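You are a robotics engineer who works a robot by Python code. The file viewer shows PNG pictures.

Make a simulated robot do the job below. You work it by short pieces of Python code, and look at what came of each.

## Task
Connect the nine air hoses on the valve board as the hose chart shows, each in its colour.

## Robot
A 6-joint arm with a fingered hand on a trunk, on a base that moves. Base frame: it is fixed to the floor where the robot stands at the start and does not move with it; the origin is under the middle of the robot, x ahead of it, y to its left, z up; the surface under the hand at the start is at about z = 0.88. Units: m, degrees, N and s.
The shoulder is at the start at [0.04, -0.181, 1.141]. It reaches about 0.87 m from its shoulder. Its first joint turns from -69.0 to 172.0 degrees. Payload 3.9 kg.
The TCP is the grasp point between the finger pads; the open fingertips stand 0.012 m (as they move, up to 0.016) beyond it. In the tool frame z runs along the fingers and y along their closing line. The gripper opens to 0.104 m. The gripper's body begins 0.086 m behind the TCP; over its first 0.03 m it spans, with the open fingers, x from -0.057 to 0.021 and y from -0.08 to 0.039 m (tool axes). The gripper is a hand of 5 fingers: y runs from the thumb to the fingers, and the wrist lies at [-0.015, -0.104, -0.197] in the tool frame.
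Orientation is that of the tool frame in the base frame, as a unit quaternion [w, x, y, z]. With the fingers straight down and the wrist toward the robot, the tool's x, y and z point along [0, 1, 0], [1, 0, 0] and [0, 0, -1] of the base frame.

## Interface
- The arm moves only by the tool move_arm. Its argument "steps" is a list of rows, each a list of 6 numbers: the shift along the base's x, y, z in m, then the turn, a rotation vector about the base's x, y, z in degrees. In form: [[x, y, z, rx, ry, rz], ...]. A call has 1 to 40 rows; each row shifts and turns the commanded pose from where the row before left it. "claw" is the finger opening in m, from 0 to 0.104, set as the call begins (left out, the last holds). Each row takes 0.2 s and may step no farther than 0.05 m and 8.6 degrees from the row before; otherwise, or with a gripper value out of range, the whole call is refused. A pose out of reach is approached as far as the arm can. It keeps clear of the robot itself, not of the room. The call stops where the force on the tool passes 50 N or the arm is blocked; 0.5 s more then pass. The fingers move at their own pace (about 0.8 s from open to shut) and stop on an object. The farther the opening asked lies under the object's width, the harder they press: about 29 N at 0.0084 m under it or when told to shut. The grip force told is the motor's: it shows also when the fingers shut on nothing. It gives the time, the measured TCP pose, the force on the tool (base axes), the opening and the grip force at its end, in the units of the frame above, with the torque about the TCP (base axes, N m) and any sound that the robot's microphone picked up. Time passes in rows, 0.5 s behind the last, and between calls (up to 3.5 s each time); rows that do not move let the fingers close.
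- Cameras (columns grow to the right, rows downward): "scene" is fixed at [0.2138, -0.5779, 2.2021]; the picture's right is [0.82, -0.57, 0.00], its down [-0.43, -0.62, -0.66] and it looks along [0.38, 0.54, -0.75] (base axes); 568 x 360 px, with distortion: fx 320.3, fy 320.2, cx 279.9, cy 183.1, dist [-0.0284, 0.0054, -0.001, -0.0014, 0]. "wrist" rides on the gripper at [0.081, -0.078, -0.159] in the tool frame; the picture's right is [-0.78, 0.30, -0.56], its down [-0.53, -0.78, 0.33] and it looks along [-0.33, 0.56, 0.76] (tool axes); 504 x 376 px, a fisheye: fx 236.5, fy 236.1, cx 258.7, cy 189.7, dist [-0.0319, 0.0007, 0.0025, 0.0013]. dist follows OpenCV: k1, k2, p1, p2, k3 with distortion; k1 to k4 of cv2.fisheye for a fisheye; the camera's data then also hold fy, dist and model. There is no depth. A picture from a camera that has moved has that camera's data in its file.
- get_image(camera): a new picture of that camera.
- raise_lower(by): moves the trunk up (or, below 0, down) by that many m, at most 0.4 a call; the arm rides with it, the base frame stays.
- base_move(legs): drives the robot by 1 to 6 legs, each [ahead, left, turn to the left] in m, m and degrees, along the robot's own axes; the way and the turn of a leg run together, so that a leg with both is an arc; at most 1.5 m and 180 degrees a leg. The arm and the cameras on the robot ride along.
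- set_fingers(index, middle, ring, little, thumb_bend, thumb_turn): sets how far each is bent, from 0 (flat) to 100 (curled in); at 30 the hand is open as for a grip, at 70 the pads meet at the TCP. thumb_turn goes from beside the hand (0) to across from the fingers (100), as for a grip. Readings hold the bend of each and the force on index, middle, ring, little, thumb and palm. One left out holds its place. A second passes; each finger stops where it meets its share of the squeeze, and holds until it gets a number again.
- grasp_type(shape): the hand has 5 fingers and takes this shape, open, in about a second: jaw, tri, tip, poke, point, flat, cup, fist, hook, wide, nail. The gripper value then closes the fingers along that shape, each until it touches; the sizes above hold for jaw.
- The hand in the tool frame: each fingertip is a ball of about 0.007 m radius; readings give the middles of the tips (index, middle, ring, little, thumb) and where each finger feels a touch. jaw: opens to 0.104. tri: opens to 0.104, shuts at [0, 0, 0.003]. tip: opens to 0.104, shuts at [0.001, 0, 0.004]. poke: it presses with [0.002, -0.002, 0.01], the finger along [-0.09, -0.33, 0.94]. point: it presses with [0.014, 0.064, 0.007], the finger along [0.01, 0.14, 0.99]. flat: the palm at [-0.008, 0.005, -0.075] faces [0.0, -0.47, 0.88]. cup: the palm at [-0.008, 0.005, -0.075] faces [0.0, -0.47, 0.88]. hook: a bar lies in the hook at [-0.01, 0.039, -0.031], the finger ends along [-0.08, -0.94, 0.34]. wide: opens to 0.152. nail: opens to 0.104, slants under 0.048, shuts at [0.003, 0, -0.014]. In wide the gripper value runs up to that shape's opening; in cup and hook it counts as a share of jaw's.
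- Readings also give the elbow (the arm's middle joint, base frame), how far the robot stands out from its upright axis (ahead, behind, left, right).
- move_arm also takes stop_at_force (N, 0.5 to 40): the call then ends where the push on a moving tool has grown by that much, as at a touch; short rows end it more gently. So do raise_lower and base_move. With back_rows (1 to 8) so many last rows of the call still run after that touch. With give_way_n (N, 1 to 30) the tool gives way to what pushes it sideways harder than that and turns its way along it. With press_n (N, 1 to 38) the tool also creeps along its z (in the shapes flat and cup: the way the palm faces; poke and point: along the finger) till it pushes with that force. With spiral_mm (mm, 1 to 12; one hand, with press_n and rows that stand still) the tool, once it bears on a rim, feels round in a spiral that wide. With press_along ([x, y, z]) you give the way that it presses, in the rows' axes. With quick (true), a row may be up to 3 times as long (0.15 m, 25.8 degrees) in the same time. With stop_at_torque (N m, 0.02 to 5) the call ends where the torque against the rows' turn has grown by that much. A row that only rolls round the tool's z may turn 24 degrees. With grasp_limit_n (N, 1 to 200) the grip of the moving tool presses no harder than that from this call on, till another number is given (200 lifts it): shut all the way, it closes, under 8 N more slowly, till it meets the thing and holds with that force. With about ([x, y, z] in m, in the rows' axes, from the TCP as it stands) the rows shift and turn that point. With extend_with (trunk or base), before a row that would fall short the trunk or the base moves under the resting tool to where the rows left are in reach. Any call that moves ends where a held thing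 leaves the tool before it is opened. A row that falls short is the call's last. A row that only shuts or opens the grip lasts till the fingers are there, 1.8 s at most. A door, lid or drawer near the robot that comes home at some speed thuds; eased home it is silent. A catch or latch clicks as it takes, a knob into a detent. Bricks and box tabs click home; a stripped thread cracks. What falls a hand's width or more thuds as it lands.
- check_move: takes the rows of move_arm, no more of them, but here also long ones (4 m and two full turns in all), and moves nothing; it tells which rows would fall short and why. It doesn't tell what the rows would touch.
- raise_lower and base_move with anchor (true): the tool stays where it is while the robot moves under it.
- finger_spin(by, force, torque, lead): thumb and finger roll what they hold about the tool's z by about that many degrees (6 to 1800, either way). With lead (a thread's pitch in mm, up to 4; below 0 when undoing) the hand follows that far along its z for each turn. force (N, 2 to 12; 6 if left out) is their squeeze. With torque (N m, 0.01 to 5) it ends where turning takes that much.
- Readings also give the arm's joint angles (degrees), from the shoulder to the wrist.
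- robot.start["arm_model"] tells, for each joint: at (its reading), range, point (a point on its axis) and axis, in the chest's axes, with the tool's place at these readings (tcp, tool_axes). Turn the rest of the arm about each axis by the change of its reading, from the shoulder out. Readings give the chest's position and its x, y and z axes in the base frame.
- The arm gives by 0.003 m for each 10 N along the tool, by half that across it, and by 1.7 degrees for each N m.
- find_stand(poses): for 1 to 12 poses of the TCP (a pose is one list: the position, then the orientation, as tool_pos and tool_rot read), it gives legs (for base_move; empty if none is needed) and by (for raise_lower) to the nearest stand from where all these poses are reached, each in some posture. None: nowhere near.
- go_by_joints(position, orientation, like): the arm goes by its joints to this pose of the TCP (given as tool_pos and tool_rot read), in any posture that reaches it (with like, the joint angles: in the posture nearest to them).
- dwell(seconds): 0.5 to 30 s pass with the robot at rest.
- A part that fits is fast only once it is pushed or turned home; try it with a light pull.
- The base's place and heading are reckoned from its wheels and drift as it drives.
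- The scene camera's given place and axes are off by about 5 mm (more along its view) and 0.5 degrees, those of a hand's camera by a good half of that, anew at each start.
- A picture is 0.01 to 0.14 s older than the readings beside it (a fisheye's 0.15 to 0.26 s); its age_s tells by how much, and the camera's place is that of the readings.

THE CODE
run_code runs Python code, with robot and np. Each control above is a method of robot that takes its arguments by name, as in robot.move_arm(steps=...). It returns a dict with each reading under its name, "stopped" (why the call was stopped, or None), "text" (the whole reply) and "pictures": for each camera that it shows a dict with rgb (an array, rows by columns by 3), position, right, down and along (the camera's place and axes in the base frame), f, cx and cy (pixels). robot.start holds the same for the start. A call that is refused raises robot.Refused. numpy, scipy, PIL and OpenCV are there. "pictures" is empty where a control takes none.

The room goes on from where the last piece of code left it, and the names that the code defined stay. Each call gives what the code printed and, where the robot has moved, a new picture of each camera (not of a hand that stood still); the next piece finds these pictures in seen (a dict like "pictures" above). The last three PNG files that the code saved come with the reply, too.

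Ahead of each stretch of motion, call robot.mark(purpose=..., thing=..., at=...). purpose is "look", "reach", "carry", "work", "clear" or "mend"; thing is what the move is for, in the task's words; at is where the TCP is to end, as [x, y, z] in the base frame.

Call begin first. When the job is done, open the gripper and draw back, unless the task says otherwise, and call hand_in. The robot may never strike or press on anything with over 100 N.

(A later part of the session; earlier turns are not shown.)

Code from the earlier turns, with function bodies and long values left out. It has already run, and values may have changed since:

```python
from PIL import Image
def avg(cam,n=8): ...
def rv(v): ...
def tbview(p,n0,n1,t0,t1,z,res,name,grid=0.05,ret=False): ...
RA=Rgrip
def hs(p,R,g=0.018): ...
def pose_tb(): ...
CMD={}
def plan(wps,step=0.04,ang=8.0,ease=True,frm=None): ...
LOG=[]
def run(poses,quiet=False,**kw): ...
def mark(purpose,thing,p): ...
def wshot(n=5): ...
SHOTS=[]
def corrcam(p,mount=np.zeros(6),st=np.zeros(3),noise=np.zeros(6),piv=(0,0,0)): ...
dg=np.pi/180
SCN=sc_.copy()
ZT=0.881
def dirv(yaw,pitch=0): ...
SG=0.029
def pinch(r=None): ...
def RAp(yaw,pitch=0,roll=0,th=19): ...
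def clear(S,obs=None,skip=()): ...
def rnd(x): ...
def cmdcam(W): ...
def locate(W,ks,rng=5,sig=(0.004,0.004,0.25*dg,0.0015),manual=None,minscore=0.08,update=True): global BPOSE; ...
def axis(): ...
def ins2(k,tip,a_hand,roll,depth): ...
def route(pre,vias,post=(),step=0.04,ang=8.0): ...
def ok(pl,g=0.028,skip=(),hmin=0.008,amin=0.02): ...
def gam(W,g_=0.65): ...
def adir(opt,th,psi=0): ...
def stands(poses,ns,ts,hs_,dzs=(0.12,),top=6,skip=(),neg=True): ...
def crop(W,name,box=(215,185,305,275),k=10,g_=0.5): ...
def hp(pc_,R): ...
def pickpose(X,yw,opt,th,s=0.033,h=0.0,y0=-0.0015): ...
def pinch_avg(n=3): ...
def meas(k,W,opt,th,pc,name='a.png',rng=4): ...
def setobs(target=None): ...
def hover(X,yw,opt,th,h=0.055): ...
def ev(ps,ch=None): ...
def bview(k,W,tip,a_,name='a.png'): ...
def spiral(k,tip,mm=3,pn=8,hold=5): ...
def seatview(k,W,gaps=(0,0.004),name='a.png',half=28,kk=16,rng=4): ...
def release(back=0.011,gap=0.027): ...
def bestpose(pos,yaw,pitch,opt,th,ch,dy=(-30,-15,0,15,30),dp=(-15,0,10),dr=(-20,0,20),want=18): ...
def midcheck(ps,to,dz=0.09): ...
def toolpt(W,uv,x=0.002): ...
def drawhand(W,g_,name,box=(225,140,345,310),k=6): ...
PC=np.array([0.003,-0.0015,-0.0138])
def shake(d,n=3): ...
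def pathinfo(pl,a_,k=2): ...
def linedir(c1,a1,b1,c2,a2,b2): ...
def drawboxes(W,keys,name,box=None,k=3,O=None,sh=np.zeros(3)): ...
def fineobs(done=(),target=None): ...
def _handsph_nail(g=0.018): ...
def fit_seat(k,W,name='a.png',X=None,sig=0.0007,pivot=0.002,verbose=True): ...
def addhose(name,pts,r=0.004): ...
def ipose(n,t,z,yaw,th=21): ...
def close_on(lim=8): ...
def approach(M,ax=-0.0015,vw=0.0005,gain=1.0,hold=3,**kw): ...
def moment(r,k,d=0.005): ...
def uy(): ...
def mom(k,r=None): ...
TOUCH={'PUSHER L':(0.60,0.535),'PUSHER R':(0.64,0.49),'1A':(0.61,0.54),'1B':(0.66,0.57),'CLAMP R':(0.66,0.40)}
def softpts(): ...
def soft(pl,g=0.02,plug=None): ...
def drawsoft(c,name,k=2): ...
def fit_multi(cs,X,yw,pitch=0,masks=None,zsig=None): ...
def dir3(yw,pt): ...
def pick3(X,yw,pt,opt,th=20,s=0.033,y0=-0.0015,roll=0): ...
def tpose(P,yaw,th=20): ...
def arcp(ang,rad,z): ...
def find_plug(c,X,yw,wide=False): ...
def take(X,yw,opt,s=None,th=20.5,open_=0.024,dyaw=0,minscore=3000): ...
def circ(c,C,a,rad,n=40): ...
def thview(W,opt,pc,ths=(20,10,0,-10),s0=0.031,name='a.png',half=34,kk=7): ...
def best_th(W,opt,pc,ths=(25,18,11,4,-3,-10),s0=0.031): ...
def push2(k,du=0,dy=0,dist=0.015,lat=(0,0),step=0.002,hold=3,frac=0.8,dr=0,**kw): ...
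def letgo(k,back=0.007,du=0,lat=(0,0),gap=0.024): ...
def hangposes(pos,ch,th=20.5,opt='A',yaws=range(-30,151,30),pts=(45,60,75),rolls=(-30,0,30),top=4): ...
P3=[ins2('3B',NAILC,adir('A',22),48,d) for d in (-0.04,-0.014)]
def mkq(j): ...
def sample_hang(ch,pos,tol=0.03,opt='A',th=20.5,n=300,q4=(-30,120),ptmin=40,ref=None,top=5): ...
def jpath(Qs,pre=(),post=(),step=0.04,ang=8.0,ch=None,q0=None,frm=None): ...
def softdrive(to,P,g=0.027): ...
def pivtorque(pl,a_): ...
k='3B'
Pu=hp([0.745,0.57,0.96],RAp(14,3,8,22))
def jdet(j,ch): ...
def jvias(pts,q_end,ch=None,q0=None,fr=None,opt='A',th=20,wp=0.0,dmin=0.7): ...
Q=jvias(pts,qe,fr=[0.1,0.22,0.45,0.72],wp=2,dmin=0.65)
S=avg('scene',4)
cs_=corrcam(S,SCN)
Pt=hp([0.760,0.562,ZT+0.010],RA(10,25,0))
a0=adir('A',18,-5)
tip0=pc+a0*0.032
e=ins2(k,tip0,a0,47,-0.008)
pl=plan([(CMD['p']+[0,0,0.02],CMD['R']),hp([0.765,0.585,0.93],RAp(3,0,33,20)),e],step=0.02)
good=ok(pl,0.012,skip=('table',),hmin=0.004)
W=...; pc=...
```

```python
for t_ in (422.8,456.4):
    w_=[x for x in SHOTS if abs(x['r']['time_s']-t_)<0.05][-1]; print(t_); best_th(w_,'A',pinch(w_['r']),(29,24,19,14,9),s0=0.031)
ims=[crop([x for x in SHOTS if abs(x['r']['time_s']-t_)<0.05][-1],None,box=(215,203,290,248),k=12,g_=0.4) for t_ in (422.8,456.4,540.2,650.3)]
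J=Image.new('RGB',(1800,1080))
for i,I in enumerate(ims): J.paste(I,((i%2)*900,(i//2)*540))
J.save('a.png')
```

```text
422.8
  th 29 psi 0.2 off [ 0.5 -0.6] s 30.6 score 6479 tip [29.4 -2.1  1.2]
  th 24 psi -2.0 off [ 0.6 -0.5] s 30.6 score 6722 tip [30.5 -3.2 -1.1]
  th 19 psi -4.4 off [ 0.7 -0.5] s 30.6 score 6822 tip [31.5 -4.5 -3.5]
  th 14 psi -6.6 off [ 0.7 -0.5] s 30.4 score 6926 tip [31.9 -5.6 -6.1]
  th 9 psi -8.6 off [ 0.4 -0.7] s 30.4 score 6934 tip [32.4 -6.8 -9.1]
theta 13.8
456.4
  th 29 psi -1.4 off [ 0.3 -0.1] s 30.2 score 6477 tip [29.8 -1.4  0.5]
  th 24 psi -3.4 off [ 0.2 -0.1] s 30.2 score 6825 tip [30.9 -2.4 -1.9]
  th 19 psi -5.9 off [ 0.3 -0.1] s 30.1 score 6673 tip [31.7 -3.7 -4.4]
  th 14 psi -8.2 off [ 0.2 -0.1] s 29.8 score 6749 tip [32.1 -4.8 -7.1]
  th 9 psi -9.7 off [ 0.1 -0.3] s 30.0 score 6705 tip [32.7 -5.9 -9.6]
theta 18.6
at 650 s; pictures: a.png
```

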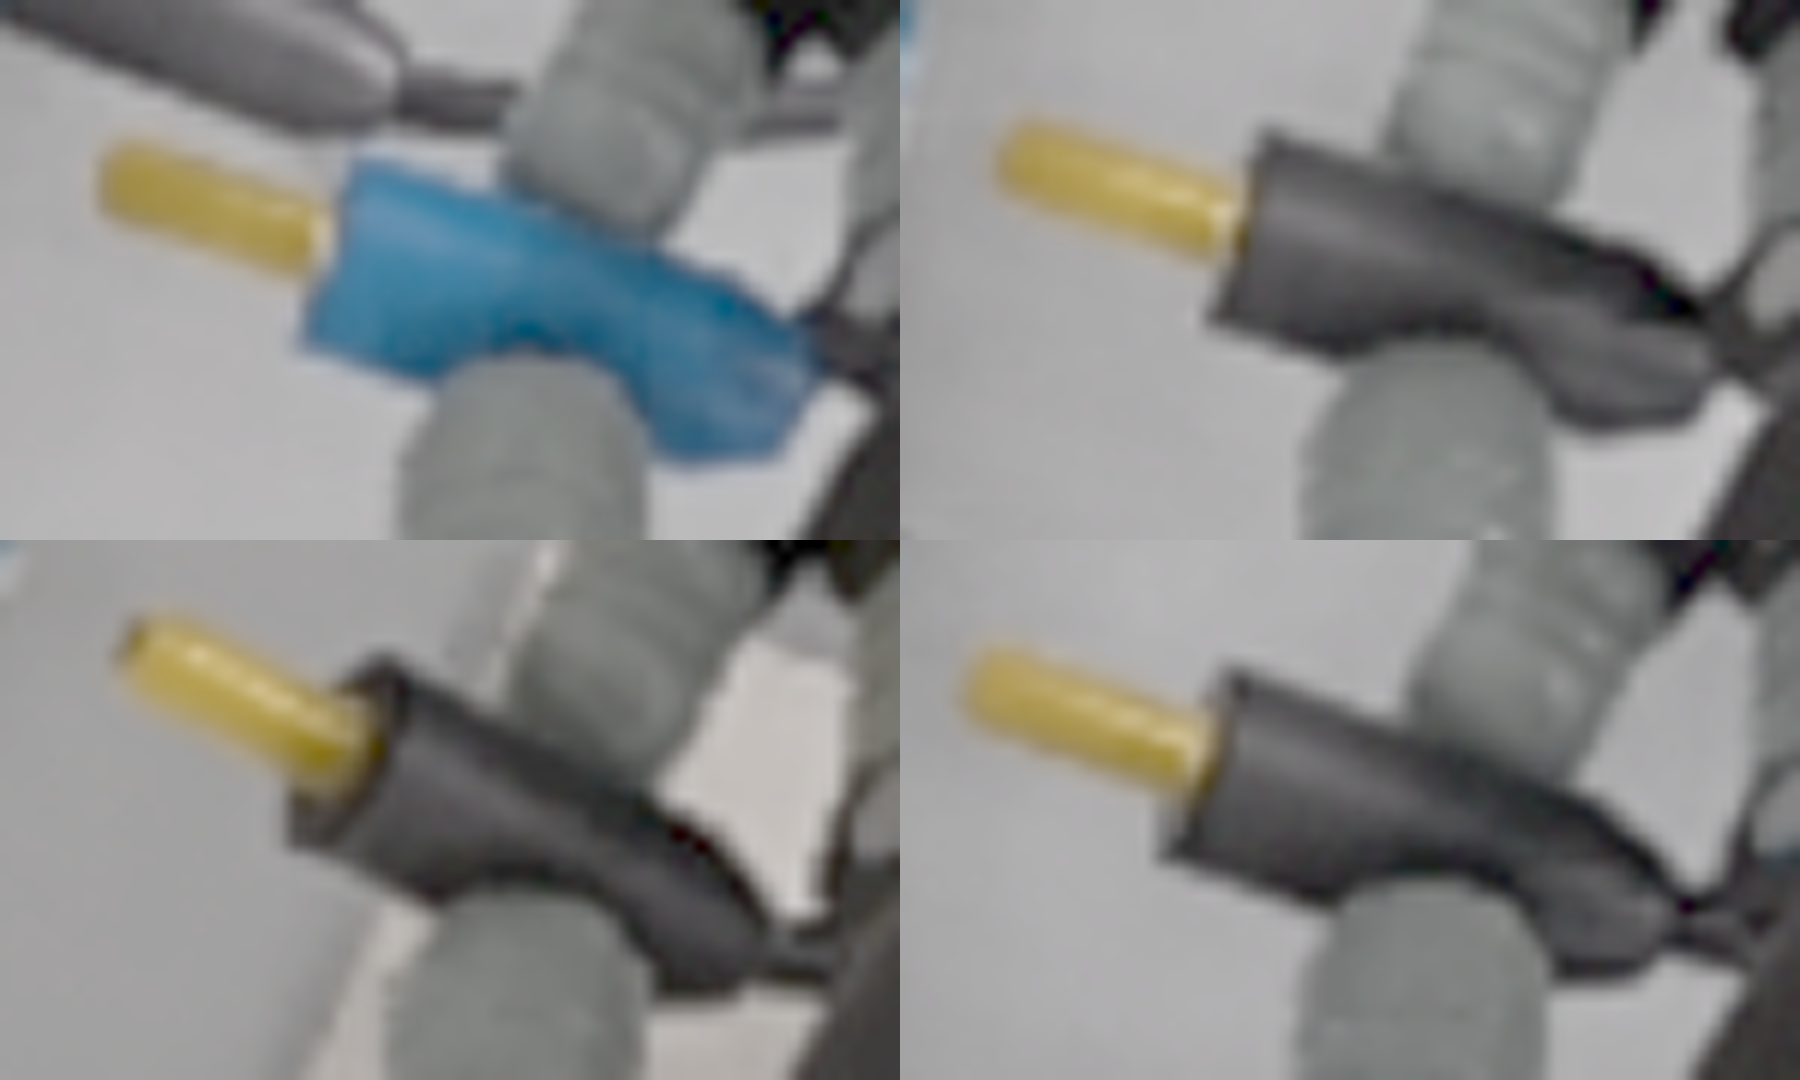

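```python
M=meas(k,W,'A',14,pc,name=None)
mark('work','black hose plug into port 3B',ins2(k,M['tip'],M['a'],47,0.015)[0])
r=approach(M,ax=-0.001,gain=0.5,hold=1,grasp_limit_n=24,claw=0)
r=spiral(k,M['tip'],mm=3); mom(k)
W=wshot(5); seatview(k,W,gaps=(0.007,),half=40,kk=12)
u,yv=uy(); pc=pinch()
for du,dy,dr in [(10,3,0),(10,5,0),(10,5,-4),(10,5,4),(8,5,0)]:
    Rn=rv(axis()*dr)@rv(u*du+yv*dy)@CMD['R']; print(du,dy,dr,rnd(clear(hs(CMD['p']+CMD['R']@pc-Rn@pc+axis()*0.010,Rn,0.012))))
```

```text
th 14 psi -4.7 off [ 0.5 -0.2] s 33.0 score 6530 tip [35.1 -4.6 -5.8]
  collar 0.21 shift [0.2 0.1 0.1] | tip-mouth ax -6.3 lat -1.4 view -1.3 l [-0.01  0.91  0.41] v [-0.    0.41 -0.91] plug dir [ 0.998 -0.052  0.042]
t 651.1 stop: None | tcp [0.7796 0.6068 0.9265] err mm [-0.7 -0.9  0. ] [0.2 0.  0.2] | F [-0.  -0.1  0.2] gap 0.0064 grip 10.8 ff [9.7, 0.1, 0.0, 0.0, 9.5, 0.0]
    {'touch': [[0.0035, 0.0057, -0.0135], None, None, None, [0.0023, -0.0067, -0.0145]]}
t 654.3 stop: stopped in row 5: it sank and bears again, or is held from two sides; the commanded pose is now the measured o | tcp [0.7906 0.6085 0.9248] err mm [10.5  1.1 -1.7] [ 0.3 -1.6 -1.7] | F [-3.4  0.5  1.6] gap 0.0062 grip 24.0 ff [21.8, 0.0, 0.0, 0.0, 23.3, 0.0]
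    {'mean force': [-3.36, -0.61, 0.03], 'touch': [[0.0031, 0.0061, -0.0146], None, None, None, [0.0031, -0.0075, -0.0148]], 'the tool went since the first touch': [0.0072, 0.0018, -0.0002]}
depth [-1.   0.1 -0.4] -> [ 8.9  0.1 -1.2] [0.0035, 0.0093, -0.0137] [0.002, -0.0125, -0.0169]
  M u 0.020 y -0.011 | F ax -3.4 u -0.1 y 0.1 idx [0.0035, 0.0093, -0.0137] thb [0.002, -0.0125, -0.0169]
10 3 0 (-0.0, 'board', 20)
10 5 0 (0.006, 'board', 20)
10 5 -4 (0.006, 'board', 20)
10 5 4 (0.004, 'cap PUSHER L', 20)
8 5 0 (0.008, 'board', 20)
at 654 s; pictures: scene, wrist, a.png
```

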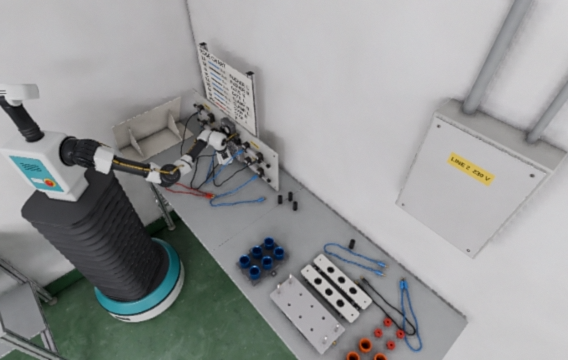

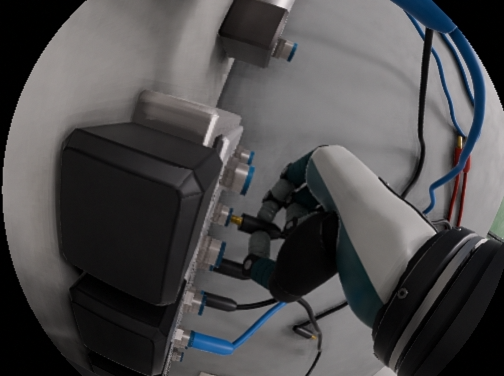

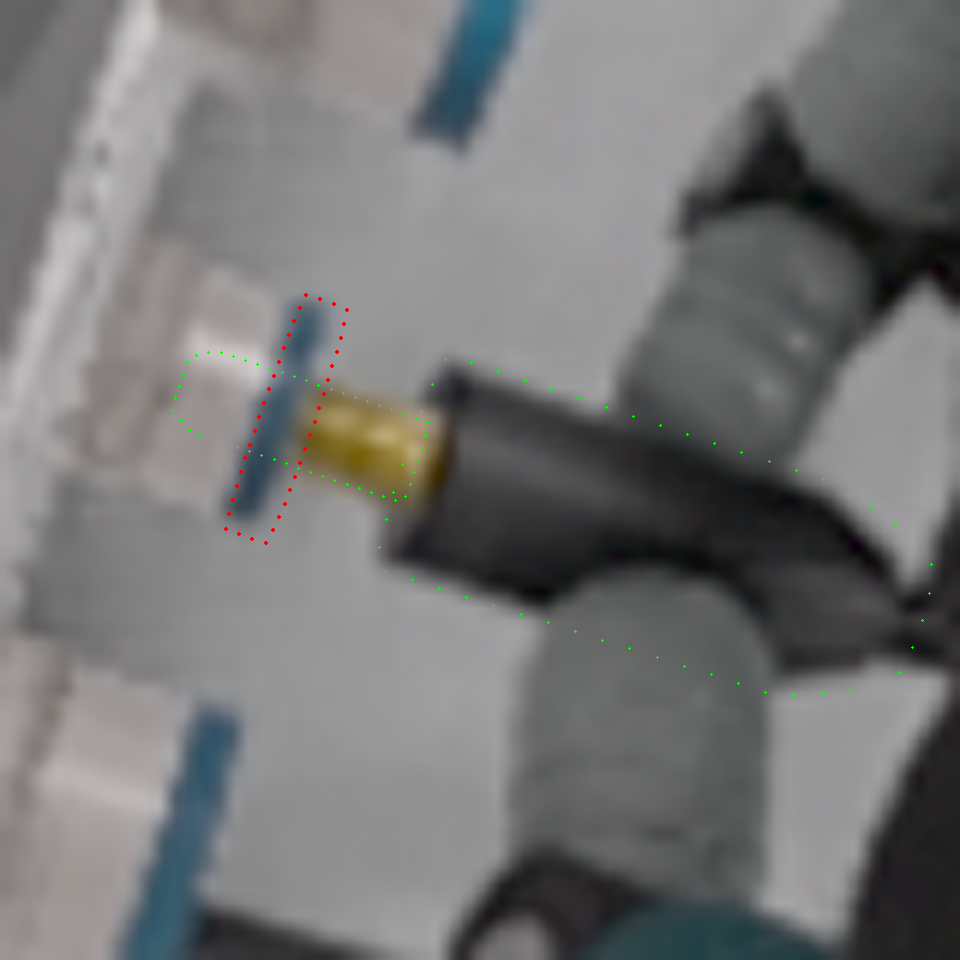

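```python
r=push2(k,9,5,0.017,lat=(-0.0015,-0.003),claw=0,grasp_limit_n=28,hold=2)
W=wshot(5); W['meas']=pose_tb(); seatview(k,W,gaps=(0,),half=40,kk=12)
```

```text
t 656.6 stop: None | tcp [0.805  0.6068 0.9273] err mm [-3.8 -2.3 -0.6] [0. 0. 0.] | F [-15.   -0.3   1.4] gap 0.0063 grip 27.3 ff [27.0, 0.0, 0.0, 0.1, 27.8, 0.0]
    {'mean force': [-16.98, -1.82, 0.31], 'touch': [[0.0027, 0.0066, -0.0141], None, None, None, [-0.0005, -0.0055, -0.0139]], 'heard': 'snap'}
  M u -0.072 y 0.087 | F ax -17.1 u -0.0 y -0.4 idx [0.0035, 0.0093, -0.0137] thb [-0.0024, -0.0114, -0.0169]
at 657 s; pictures: scene, wrist, a.png
```

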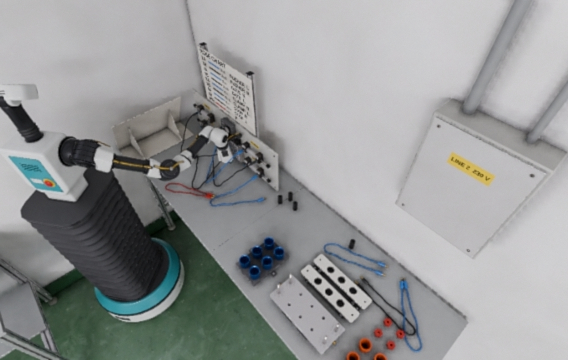

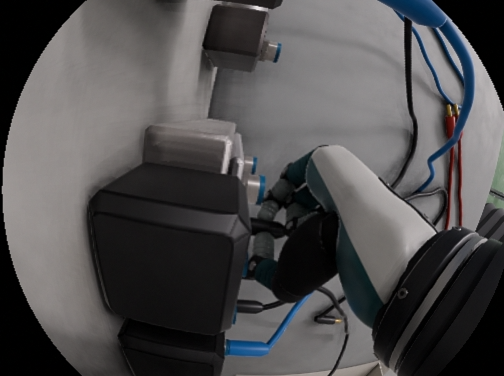

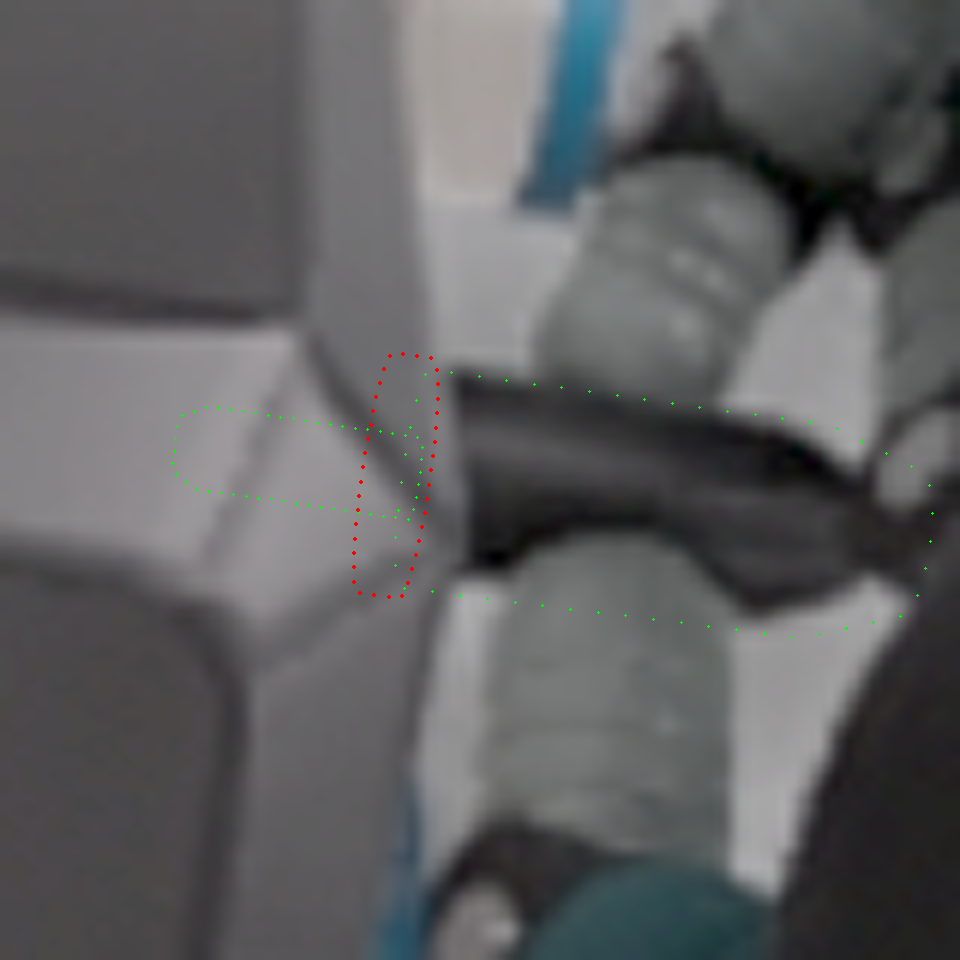

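```python
r=push2(k,0,0,0.0025,step=0.0013,hold=1)
r=letgo(k,0.008,5,lat=(0.0005,0.003),gap=0.023)
TOUCH['3B']=(0.65,0.655,ZT+0.01)
R0=CMD['R']; p0=CMD['p']
pl=plan([(p0-R0[:,2]*0.018-axis()*0.004+[0,0,0.004],R0),hp([0.755,0.575,0.995],RAp(5,4,35,22))],step=0.022)
if ok(pl,0.024,skip=('plug 3B','fit 3B','hose 3B'),hmin=0.0) and soft(pl,0.024)>-0.012:
    r=run(pl,hold=3); W=wshot(5); seatview(k,W,gaps=(0,))
S=avg('scene',6); cs_=corrcam(S,SCN); tbview(gam(cs_,0.8),0.36,0.70,0.50,0.95,ZT+0.005,0.0005,'b.png')
X2=np.array([0.463,0.80,ZT+0.007]); PL=[pickpose(X2,80,'A',20.5),hover(X2,80,'A',20.5)]; ev(PL)
stands(PL,(-0.12,-0.04,0.05),(0.70,0.77),(30,40,50,60),dzs=(0.18,),top=6)
```

```text
t 657.3 stop: None | tcp [0.806  0.6075 0.9281] err mm [-5.2 -1.6  0.2] [0. 0. 0.] | F [-18.4  -0.3   0.9] gap 0.006 grip 28.2 ff [26.8, 0.0, 0.0, 0.0, 28.0, 0.0]
    {'touch': [[0.0031, 0.0062, -0.0137], None, None, None, [-0.0017, -0.0058, -0.0154]]}
  M u -0.059 y 0.063 | F ax -18.4 u -0.7 y -0.6 idx [0.0035, 0.0093, -0.0137] thb [-0.0024, -0.0103, -0.0171]
t 659.7 stop: None | tcp [0.8051 0.6072 0.9264] err mm [ 1.7 -0.6  0.8] [0. 0. 0.] | F [-1.9 -1.   2.2] gap 0.0239 grip 0.1 ff [0.0, 2.8, 0.0, 0.0, 0.0, 0.0]
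    {'mean force': [-0.86, -0.84, 1.9], 'touch': [None, [-0.0098, 0.003, -0.0249], None, None, None]}
rows 5 ikerr 0.000 jump 8 margin (24, 4, [-7, 70, 97, 52, -72, 148]) arm (0.045, 'hose PUSHER L', 6, 0) hand (0.009, 'fit 3A', 5, 0) end [-7, 70, 97, 52, -72, 148]
soft {'PUSHER L': (0.013, 2, 15), '3B': (0.01, 0, 11)}
t 661.5 stop: None | tcp [0.7599 0.5825 0.9834] err mm [2.3 0.5 0.5] [ 0.1  0.  -0.1] | F [0.1 0.9 0.6] gap 0.0231 grip 0.0 ff [0.0, 0.0, 0.1, 0.0, 0.1, 0.0]
    {'mean force': [0.08, -0.02, 0.14]}
-9 ([-21, -10, 125, -23, -63, 52], (0.127, 'table', 7)) (-0.0, 'table', 0)
-9 ([-19, -11, 135, -22, -74, 47], (0.177, 'table', 5)) (0.055, 'table', 0)
(29, [34, 29], (-0.12, 0.7, 60, 0.18))
(29, [31, 29], (-0.12, 0.77, 50, 0.18))
(18, [18, 23], (-0.12, 0.7, 50, 0.18))
(18, [22, 18], (-0.04, 0.7, 60, 0.18))
(18, [22, 18], (-0.04, 0.77, 50, 0.18))
(16, [16, 20], (-0.12, 0.77, 40, 0.18))
at 662 s; pictures: scene, wrist, a.png, b.png
```

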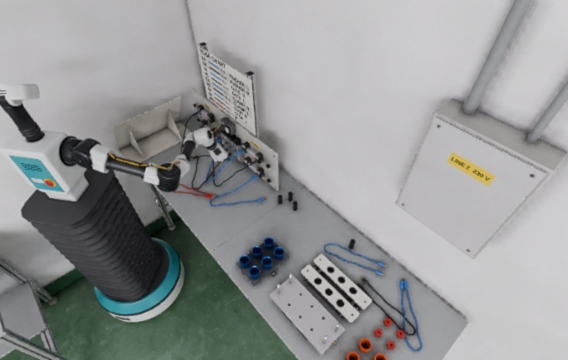

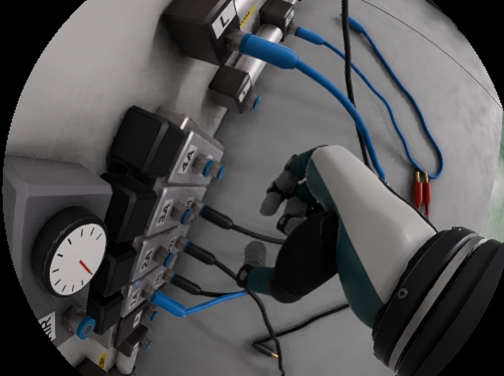

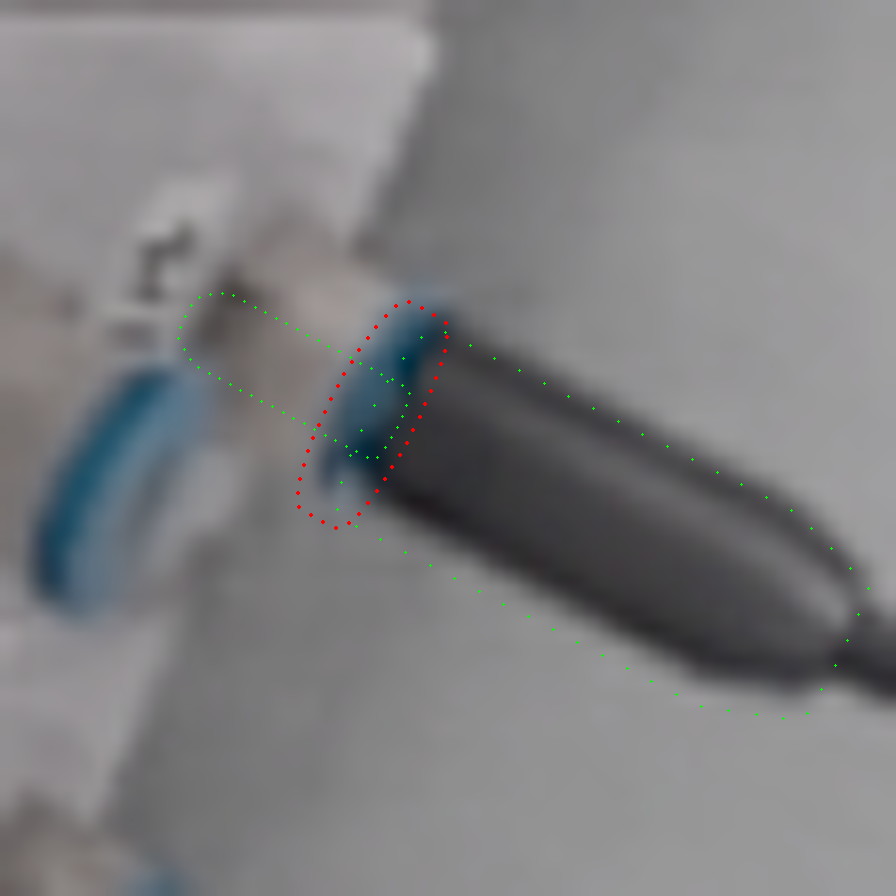

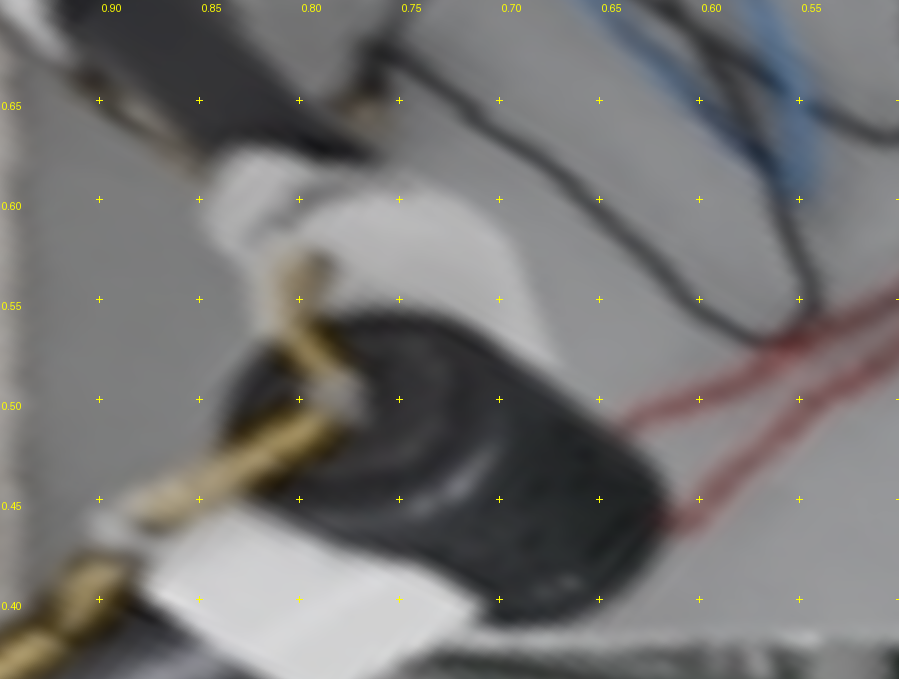

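```python
W=wshot(8); c=locate(W,['2A','3A','4A','4B','CLAMP L','P'],update=False)
tbview(gam(c,0.6),0.58,0.78,0.66,0.88,ZT+0.007,0.00025,'b.png',grid=0.02)
crop(W,'a.png',box=(225,290,325,376),k=9,g_=0.55)
```

```text
board [ 0.8129  0.6418  0.2748 -0.001 ] shift mm [-0.3 -1.1 -0.7] res px {'2A': 0.2, '3A': 0.1, '4A': 0.3, '4B': 0.3, 'CLAMP L': 0.3, 'P': 0.1}
at 662 s; pictures: b.png, a.png
```

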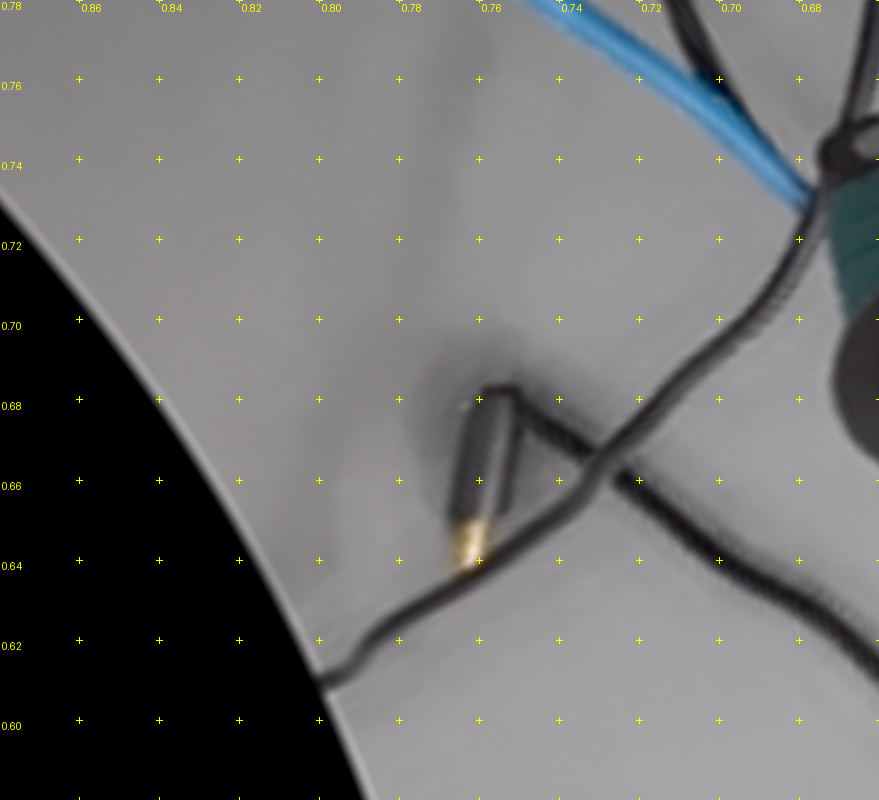

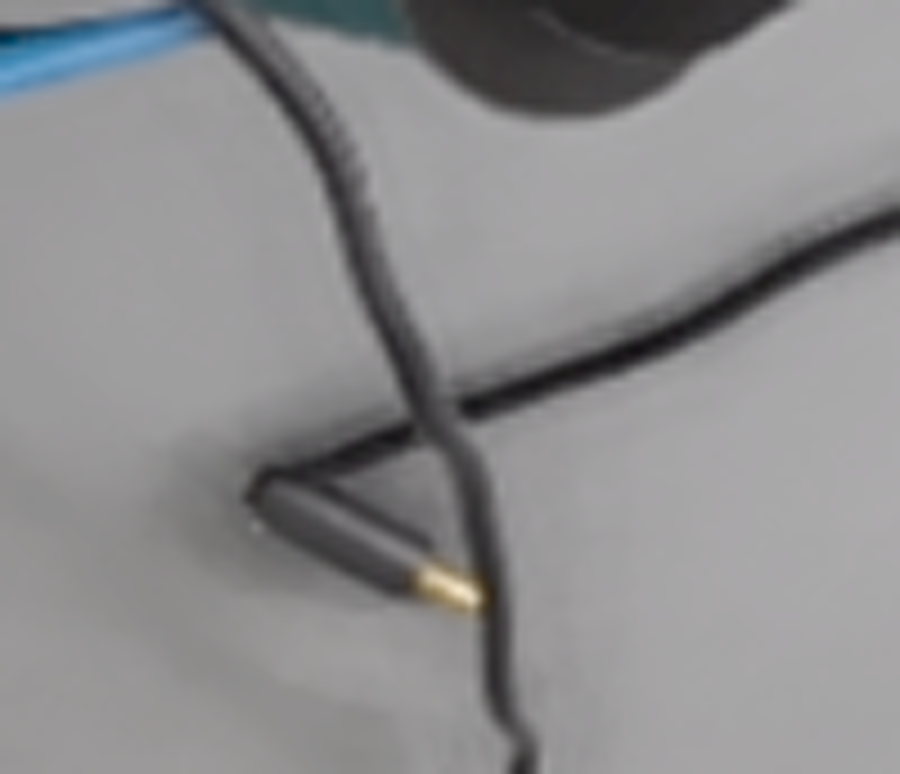

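```python
cs_=corrcam(avg('scene',6),SCN); tbview(gam(c,0.6),0.46,0.72,0.50,0.80,ZT+0.003,0.0003,'b.png',grid=0.02)
TOUCH['2B']=(0.615,0.79,ZT+0.012); TOUCH.pop('3B',None); TOUCH['3B']=(0.60,0.565,ZT+0.008)
for P in [hp([0.62,0.672,ZT+0.007],RA(48,20,0)),hp([0.62,0.672,ZT+0.05],RA(48,20,0)),hp([0.56,0.635,ZT+0.025],RA(45,20,0)),hp([0.50,0.62,ZT+0.012],RA(40,20,0)),hp([0.59,0.695,ZT+0.007],RA(45,20,0))]:
    ev([P]); soft([P],0.025)
```

```text
26 ([-11, 25, 109, -13, -78, 98], (0.104, 'table', 7)) (-0.0, 'table', 0)
soft {}
28 ([-11, 29, 116, -9, -85, 98], (0.128, 'table', 3)) (0.043, 'table', 0)
soft {}
21 ([-26, 31, 122, -13, -82, 109], (0.12, 'table', 7)) (0.018, 'table', 0)
soft {}
17 ([-34, 22, 126, -22, -83, 112], (0.111, 'table', 7)) (0.005, 'table', 0)
soft {}
17 ([-11, 16, 111, -22, -81, 97], (0.104, 'table', 4)) (-0.0, 'table', 0)
soft {}
at 662 s; pictures: b.png
```

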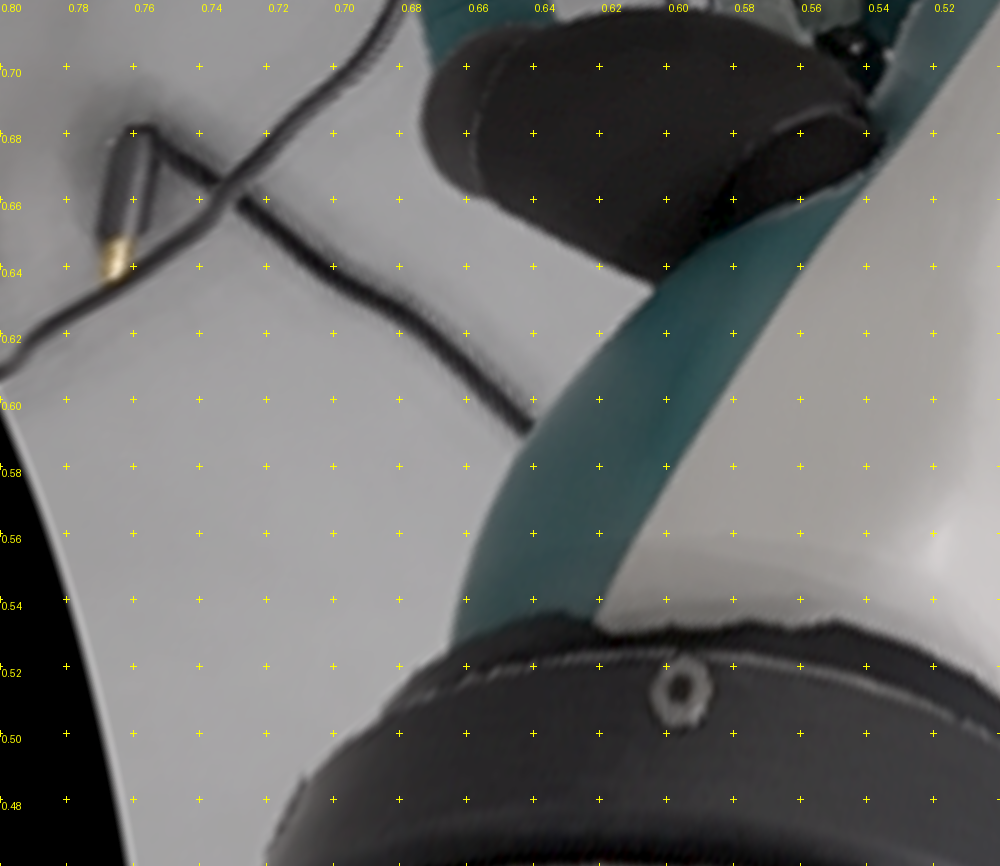

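```python
Xh=np.array([0.622,0.673,ZT+0.007]); pkh=pickpose(Xh,50,'A',20,s=SG); hv=(pkh[0]+[0,0,0.035],pkh[1])
pl=route([],[hp([0.68,0.63,0.99],RAp(28,0,15,20)),hv],[(pkh[0]+[0,0,0.004],pkh[1])],step=0.035); good=ok(pl,0.024,skip=('table',)); s_=soft(pl,0.024)
if good and s_>0:
    mark('mend','black hose drawn out from under the 2B hose',pkh[0])
    r=run(pl,hold=3); W=wshot(3); c=cmdcam(W); tbview(gam(c,0.6),0.56,0.70,0.62,0.79,ZT+0.003,0.0003,'a.png',grid=0.02)
    r=close_on(lim=12)
    if r is not None:
        wp=[hp([0.60,0.652,ZT+0.013],RA(48,20,0)),hp([0.555,0.625,ZT+0.028],RA(45,20,0)),hp([0.505,0.615,ZT+0.018],RA(40,20,0))]
        pl=plan(wp,step=0.022)
        if ok(pl,0.01,skip=('table',)):
            r=run(pl,hold=3); W=wshot(4); c=cmdcam(W); tbview(gam(c,0.6),0.44,0.70,0.55,0.82,ZT+0.006,0.0003,'b.png',grid=0.02)
```

```text
rows 10 ikerr 0.000 jump 10 margin (20, 4, [-4, 52, 113, 24, -95, 123]) arm (0.116, 'gauge', 6, 0) hand (0.04, 'hose PUSHER L', 3, 0) end [-11, 26, 109, -12, -77, 97]
soft {'1A': (0.024, 6, 1)}
t 664.9 stop: None | tcp [0.6269 0.6735 0.8798] err mm [ 1.2 -1.6  1.8] [-0.2  0.   0.4] | F [-0.5  0.2  0. ] gap 0.0231 grip 0.0 ff [0.0, 0.0, 0.1, 0.1, 0.0, 0.1]
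    {'mean force': [0.32, 0.02, 0.11]}
t 667.0 stop: None | tcp [0.6266 0.6743 0.8735] err mm None None | F [-0.7  0.2  2.9] gap 0.0232 grip 0.0 ff [0.0, 0.0, 0.0, 0.1, 3.3, 0.1]
    {'mean force': [-0.31, -0.06, 2.33], 'touch': [None, None, None, None, [-0.0017, -0.0225, -0.0082]]}
pinch z 0.8875
t 668.4 stop: None | tcp [0.6268 0.6736 0.8751] err mm [ 0.2 -0.7  1.6] [-0.1 -0.1 -0. ] | F [-1.6 -1.1  4. ] gap 0.0001 grip 5.1 ff [1.2, 0.0, 0.0, 0.0, 3.4, 0.0]
    {'mean force': [-0.47, -0.12, 3.42], 'touch': [[-0.0007, 0.0083, -0.007], None, None, None, [-0.0013, -0.0047, -0.007]]}
rows 8 ikerr 0.000 jump 4 margin (17, 7, [-34, 27, 127, -19, -84, 114]) arm (0.218, 'hose 1A', 6, 0) hand (0.102, 'hose 2B', 2, 0) end [-34, 27, 127, -19, -84, 114]
t 670.7 stop: None | tcp [0.507  0.6145 0.8817] err mm [-0.4 -0.6 -3.3] [ 0.1 -0.3 -0. ] | F [ 0.4 -0.1 -0.2] gap 0.0001 grip 5.4 ff [0.0, 0.0, 0.1, 0.0, 0.1, 0.1]
    {'mean force': [0.15, 0.26, -0.18]}
at 671 s; pictures: scene, wrist, a.png, b.png
```

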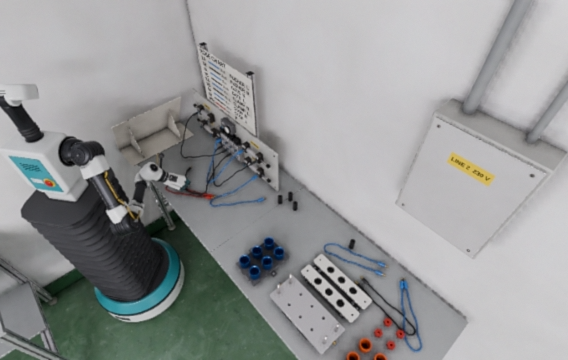

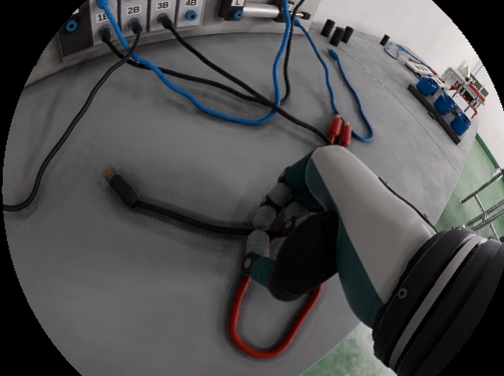

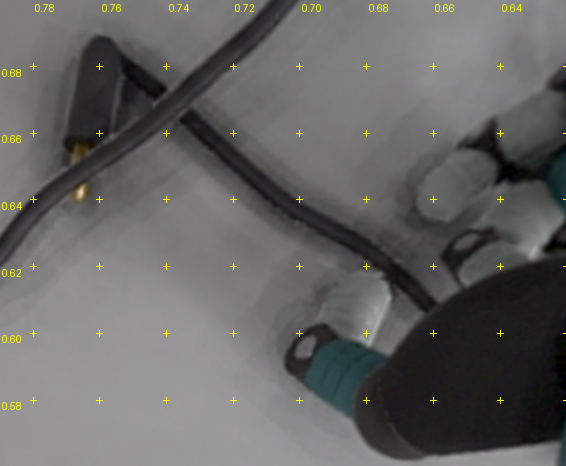

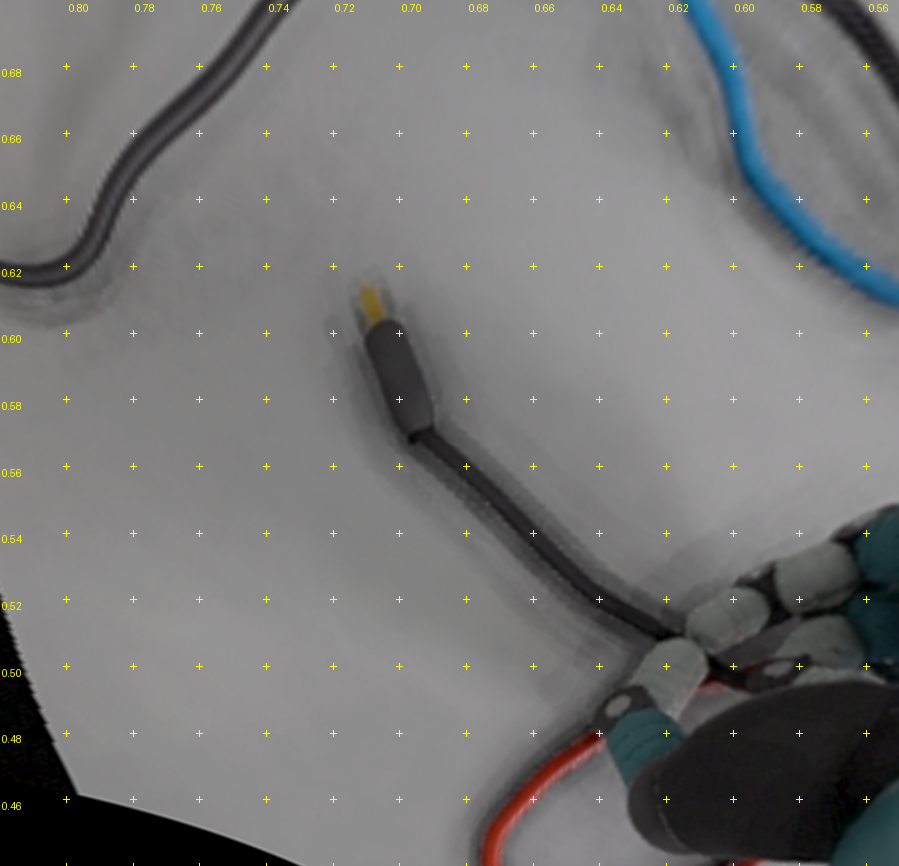

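```python
X=np.array([0.587,0.70,ZT+0.007]); hv=hover(X,22,'A',20.5,h=0.04)
mark('reach','black hose plug for CLAMP L',hv[0])
r=run([],hold=1,claw=0.024,quiet=True)
pl=plan([(CMD['p']+[0.008,0.008,0.028],CMD['R']),hv],step=0.03)
if ok(pl,0.024,skip=('table',)):
    r=run(pl,hold=3); W=wshot(5); c=cmdcam(W); tbview(gam(c,0.6),0.50,0.70,0.60,0.82,ZT+0.007,0.0003,'b.png',grid=0.02)
```

```text
rows 6 ikerr 0.000 jump 9 margin (10, 5, [-1, 9, 110, -33, -101, 106]) arm (0.15, 'cardrib', 7, 5) hand (0.157, 'hose 2B', 2, 5) end [-1, 9, 110, -33, -101, 106]
t 673.9 stop: None | tcp [0.579  0.698  0.9131] err mm [-1.3  2.3 -1. ] [-0.1  0.3 -0.1] | F [ 0.1 -0.2 -0.4] gap 0.0246 grip 0.0 ff [0.0, 0.0, 0.0, 0.0, 0.0, 0.1]
    {'mean force': [-0.15, 0.17, -0.01]}
at 674 s; pictures: scene, wrist, b.png
```

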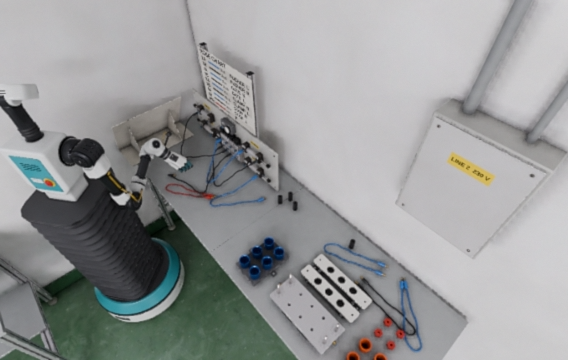

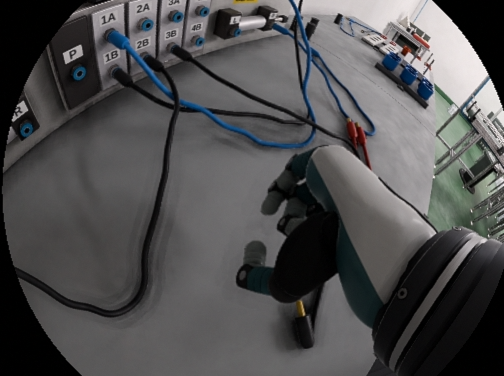

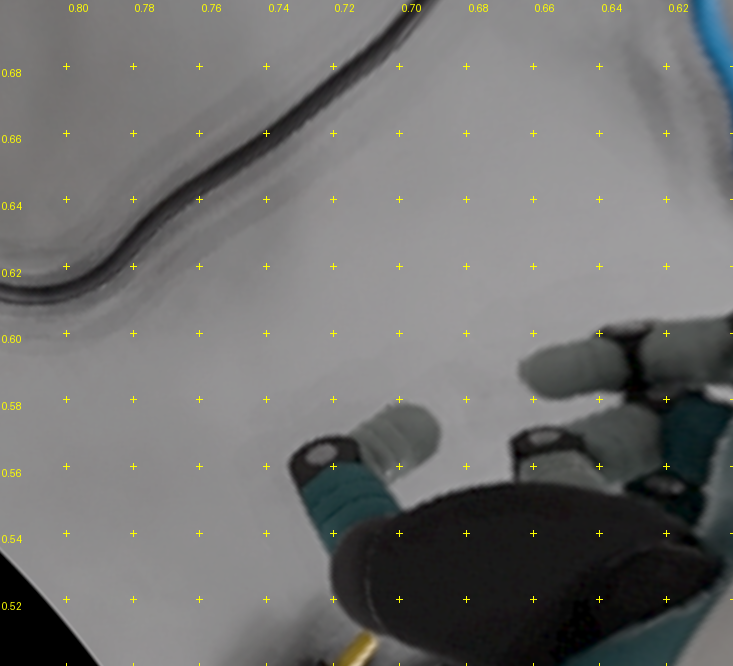

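```python
W=wshot(6); c=cmdcam(W); tbview(gam(c,0.6),0.42,0.58,0.62,0.80,ZT+0.007,0.00022,'a.png',grid=0.02)
cs_=corrcam(avg('scene',8),SCN); tbview(gam(cs_,0.8),0.36,0.80,0.35,0.95,ZT+0.004,0.0005,'b.png')
```

```text
at 674 s; pictures: a.png, b.png
```

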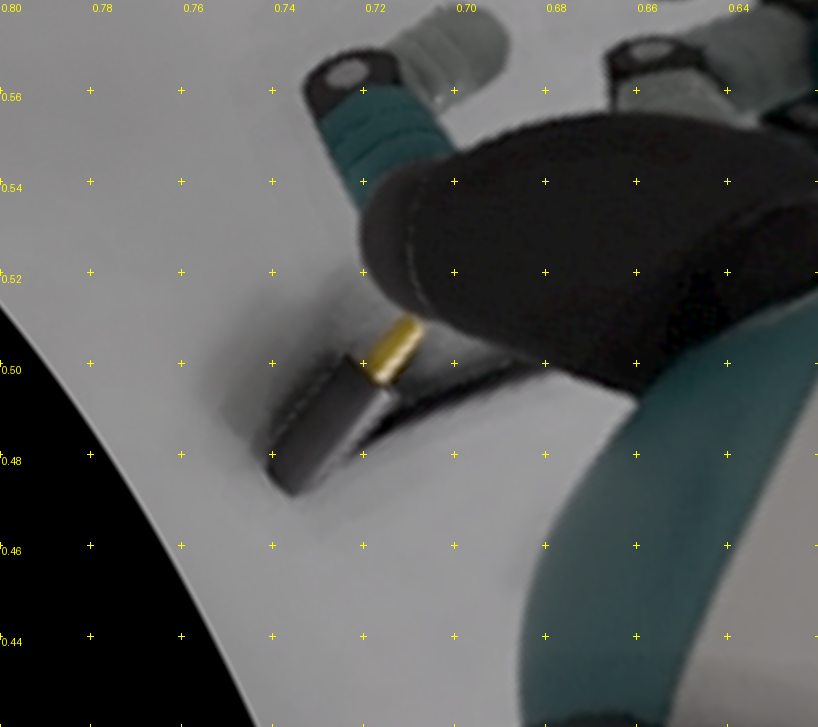

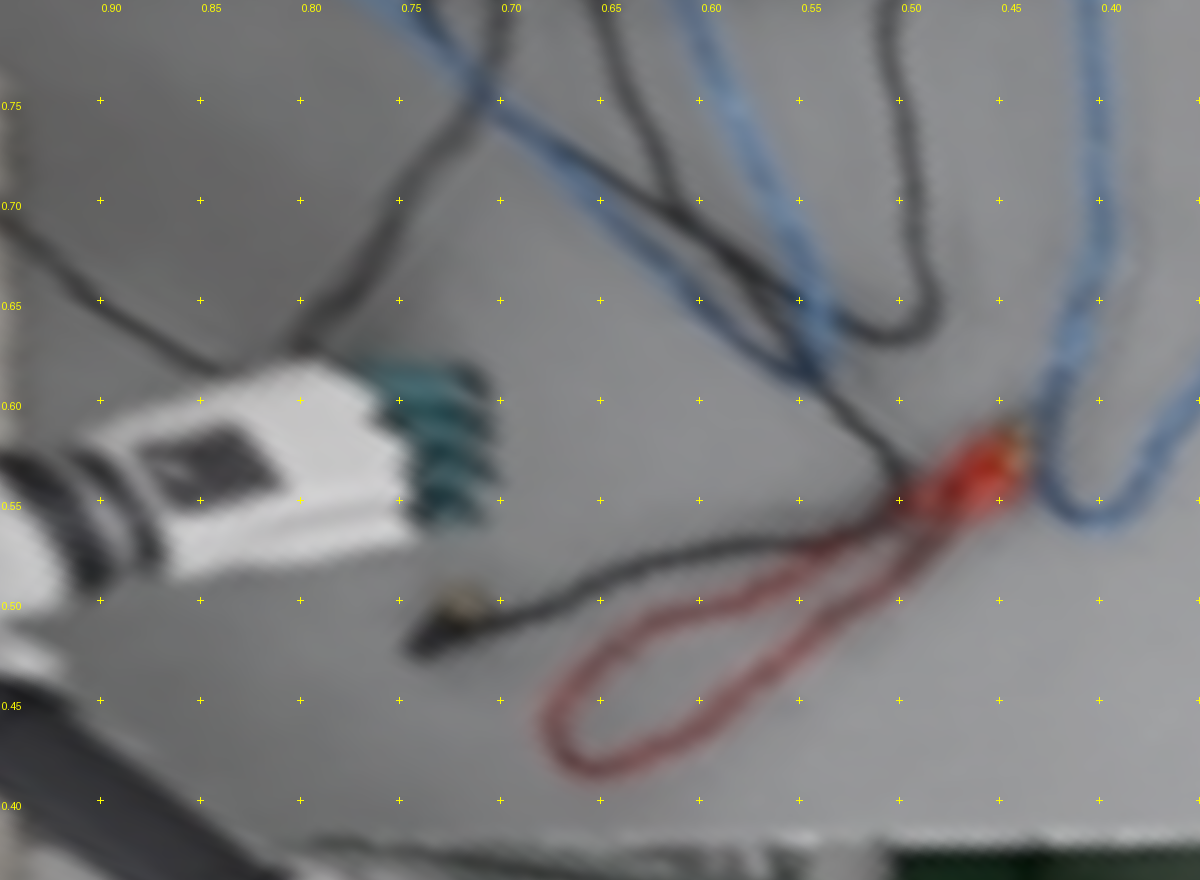

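```python
X,yw,sc=find_plug(c,[0.488,0.727],-39); rear=X-dirv(yw)*0.016; print(rear)
fi=np.array([0,0.043,0.003])
def ipose(P,yaw,th=20): R=RA(yaw,th,0); return np.array(P)-R@fi,R
arc=lambda ang,rad,z: np.r_[(rear+dirv(ang)*rad)[:2],ZT+z]
PS=[ipose(arc(yw-13,0.045,0.04),25),ipose(arc(yw-13,0.045,0.009),25),ipose(arc(30,0.036,0.009),45),pickpose(rear+dirv(45)*0.016,45,'A',20.5)]
stands(PS,(-0.12,-0.06,0.0),(0.72,0.77,0.795),(39,46,54),dzs=(0.18,),top=8)
print([ (L['time_s'],L['finger_gap'],L['fingertips'][0],L['fingertips'][4]) for L in LOG if L['finger_gap']>0.055 and L.get('shape')=='nail'][:3])
```

```text
plug [0.4877 0.7276 0.888 ] yaw -39.7 score 4031
[0.47533663 0.73783991 0.888     ]
(15, [15, 20, 16, 21], (-0.12, 0.77, 46, 0.18))
(15, [15, 20, 19, 25], (-0.12, 0.795, 46, 0.18))
(13, [17, 17, 13, 16], (-0.12, 0.72, 46, 0.18))
(13, [18, 17, 13, 17], (-0.12, 0.795, 39, 0.18))
(12, [12, 16, 28, 35], (-0.12, 0.795, 54, 0.18))
(12, [12, 16, 13, 20], (-0.06, 0.795, 46, 0.18))
(11, [11, 16, 19, 24], (-0.12, 0.72, 54, 0.18))
(11, [16, 15, 11, 15], (-0.12, 0.77, 39, 0.18))
[(313.9, 0.074, [0.0003, 0.045, 0.0038], [0.0003, -0.0457, 0.0031]), (315.4, 0.074, [0.0003, 0.045, 0.0038], [0.0003, -0.0457, 0.0031])]
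at 674 s; pictures: none, as the robot has not moved
```

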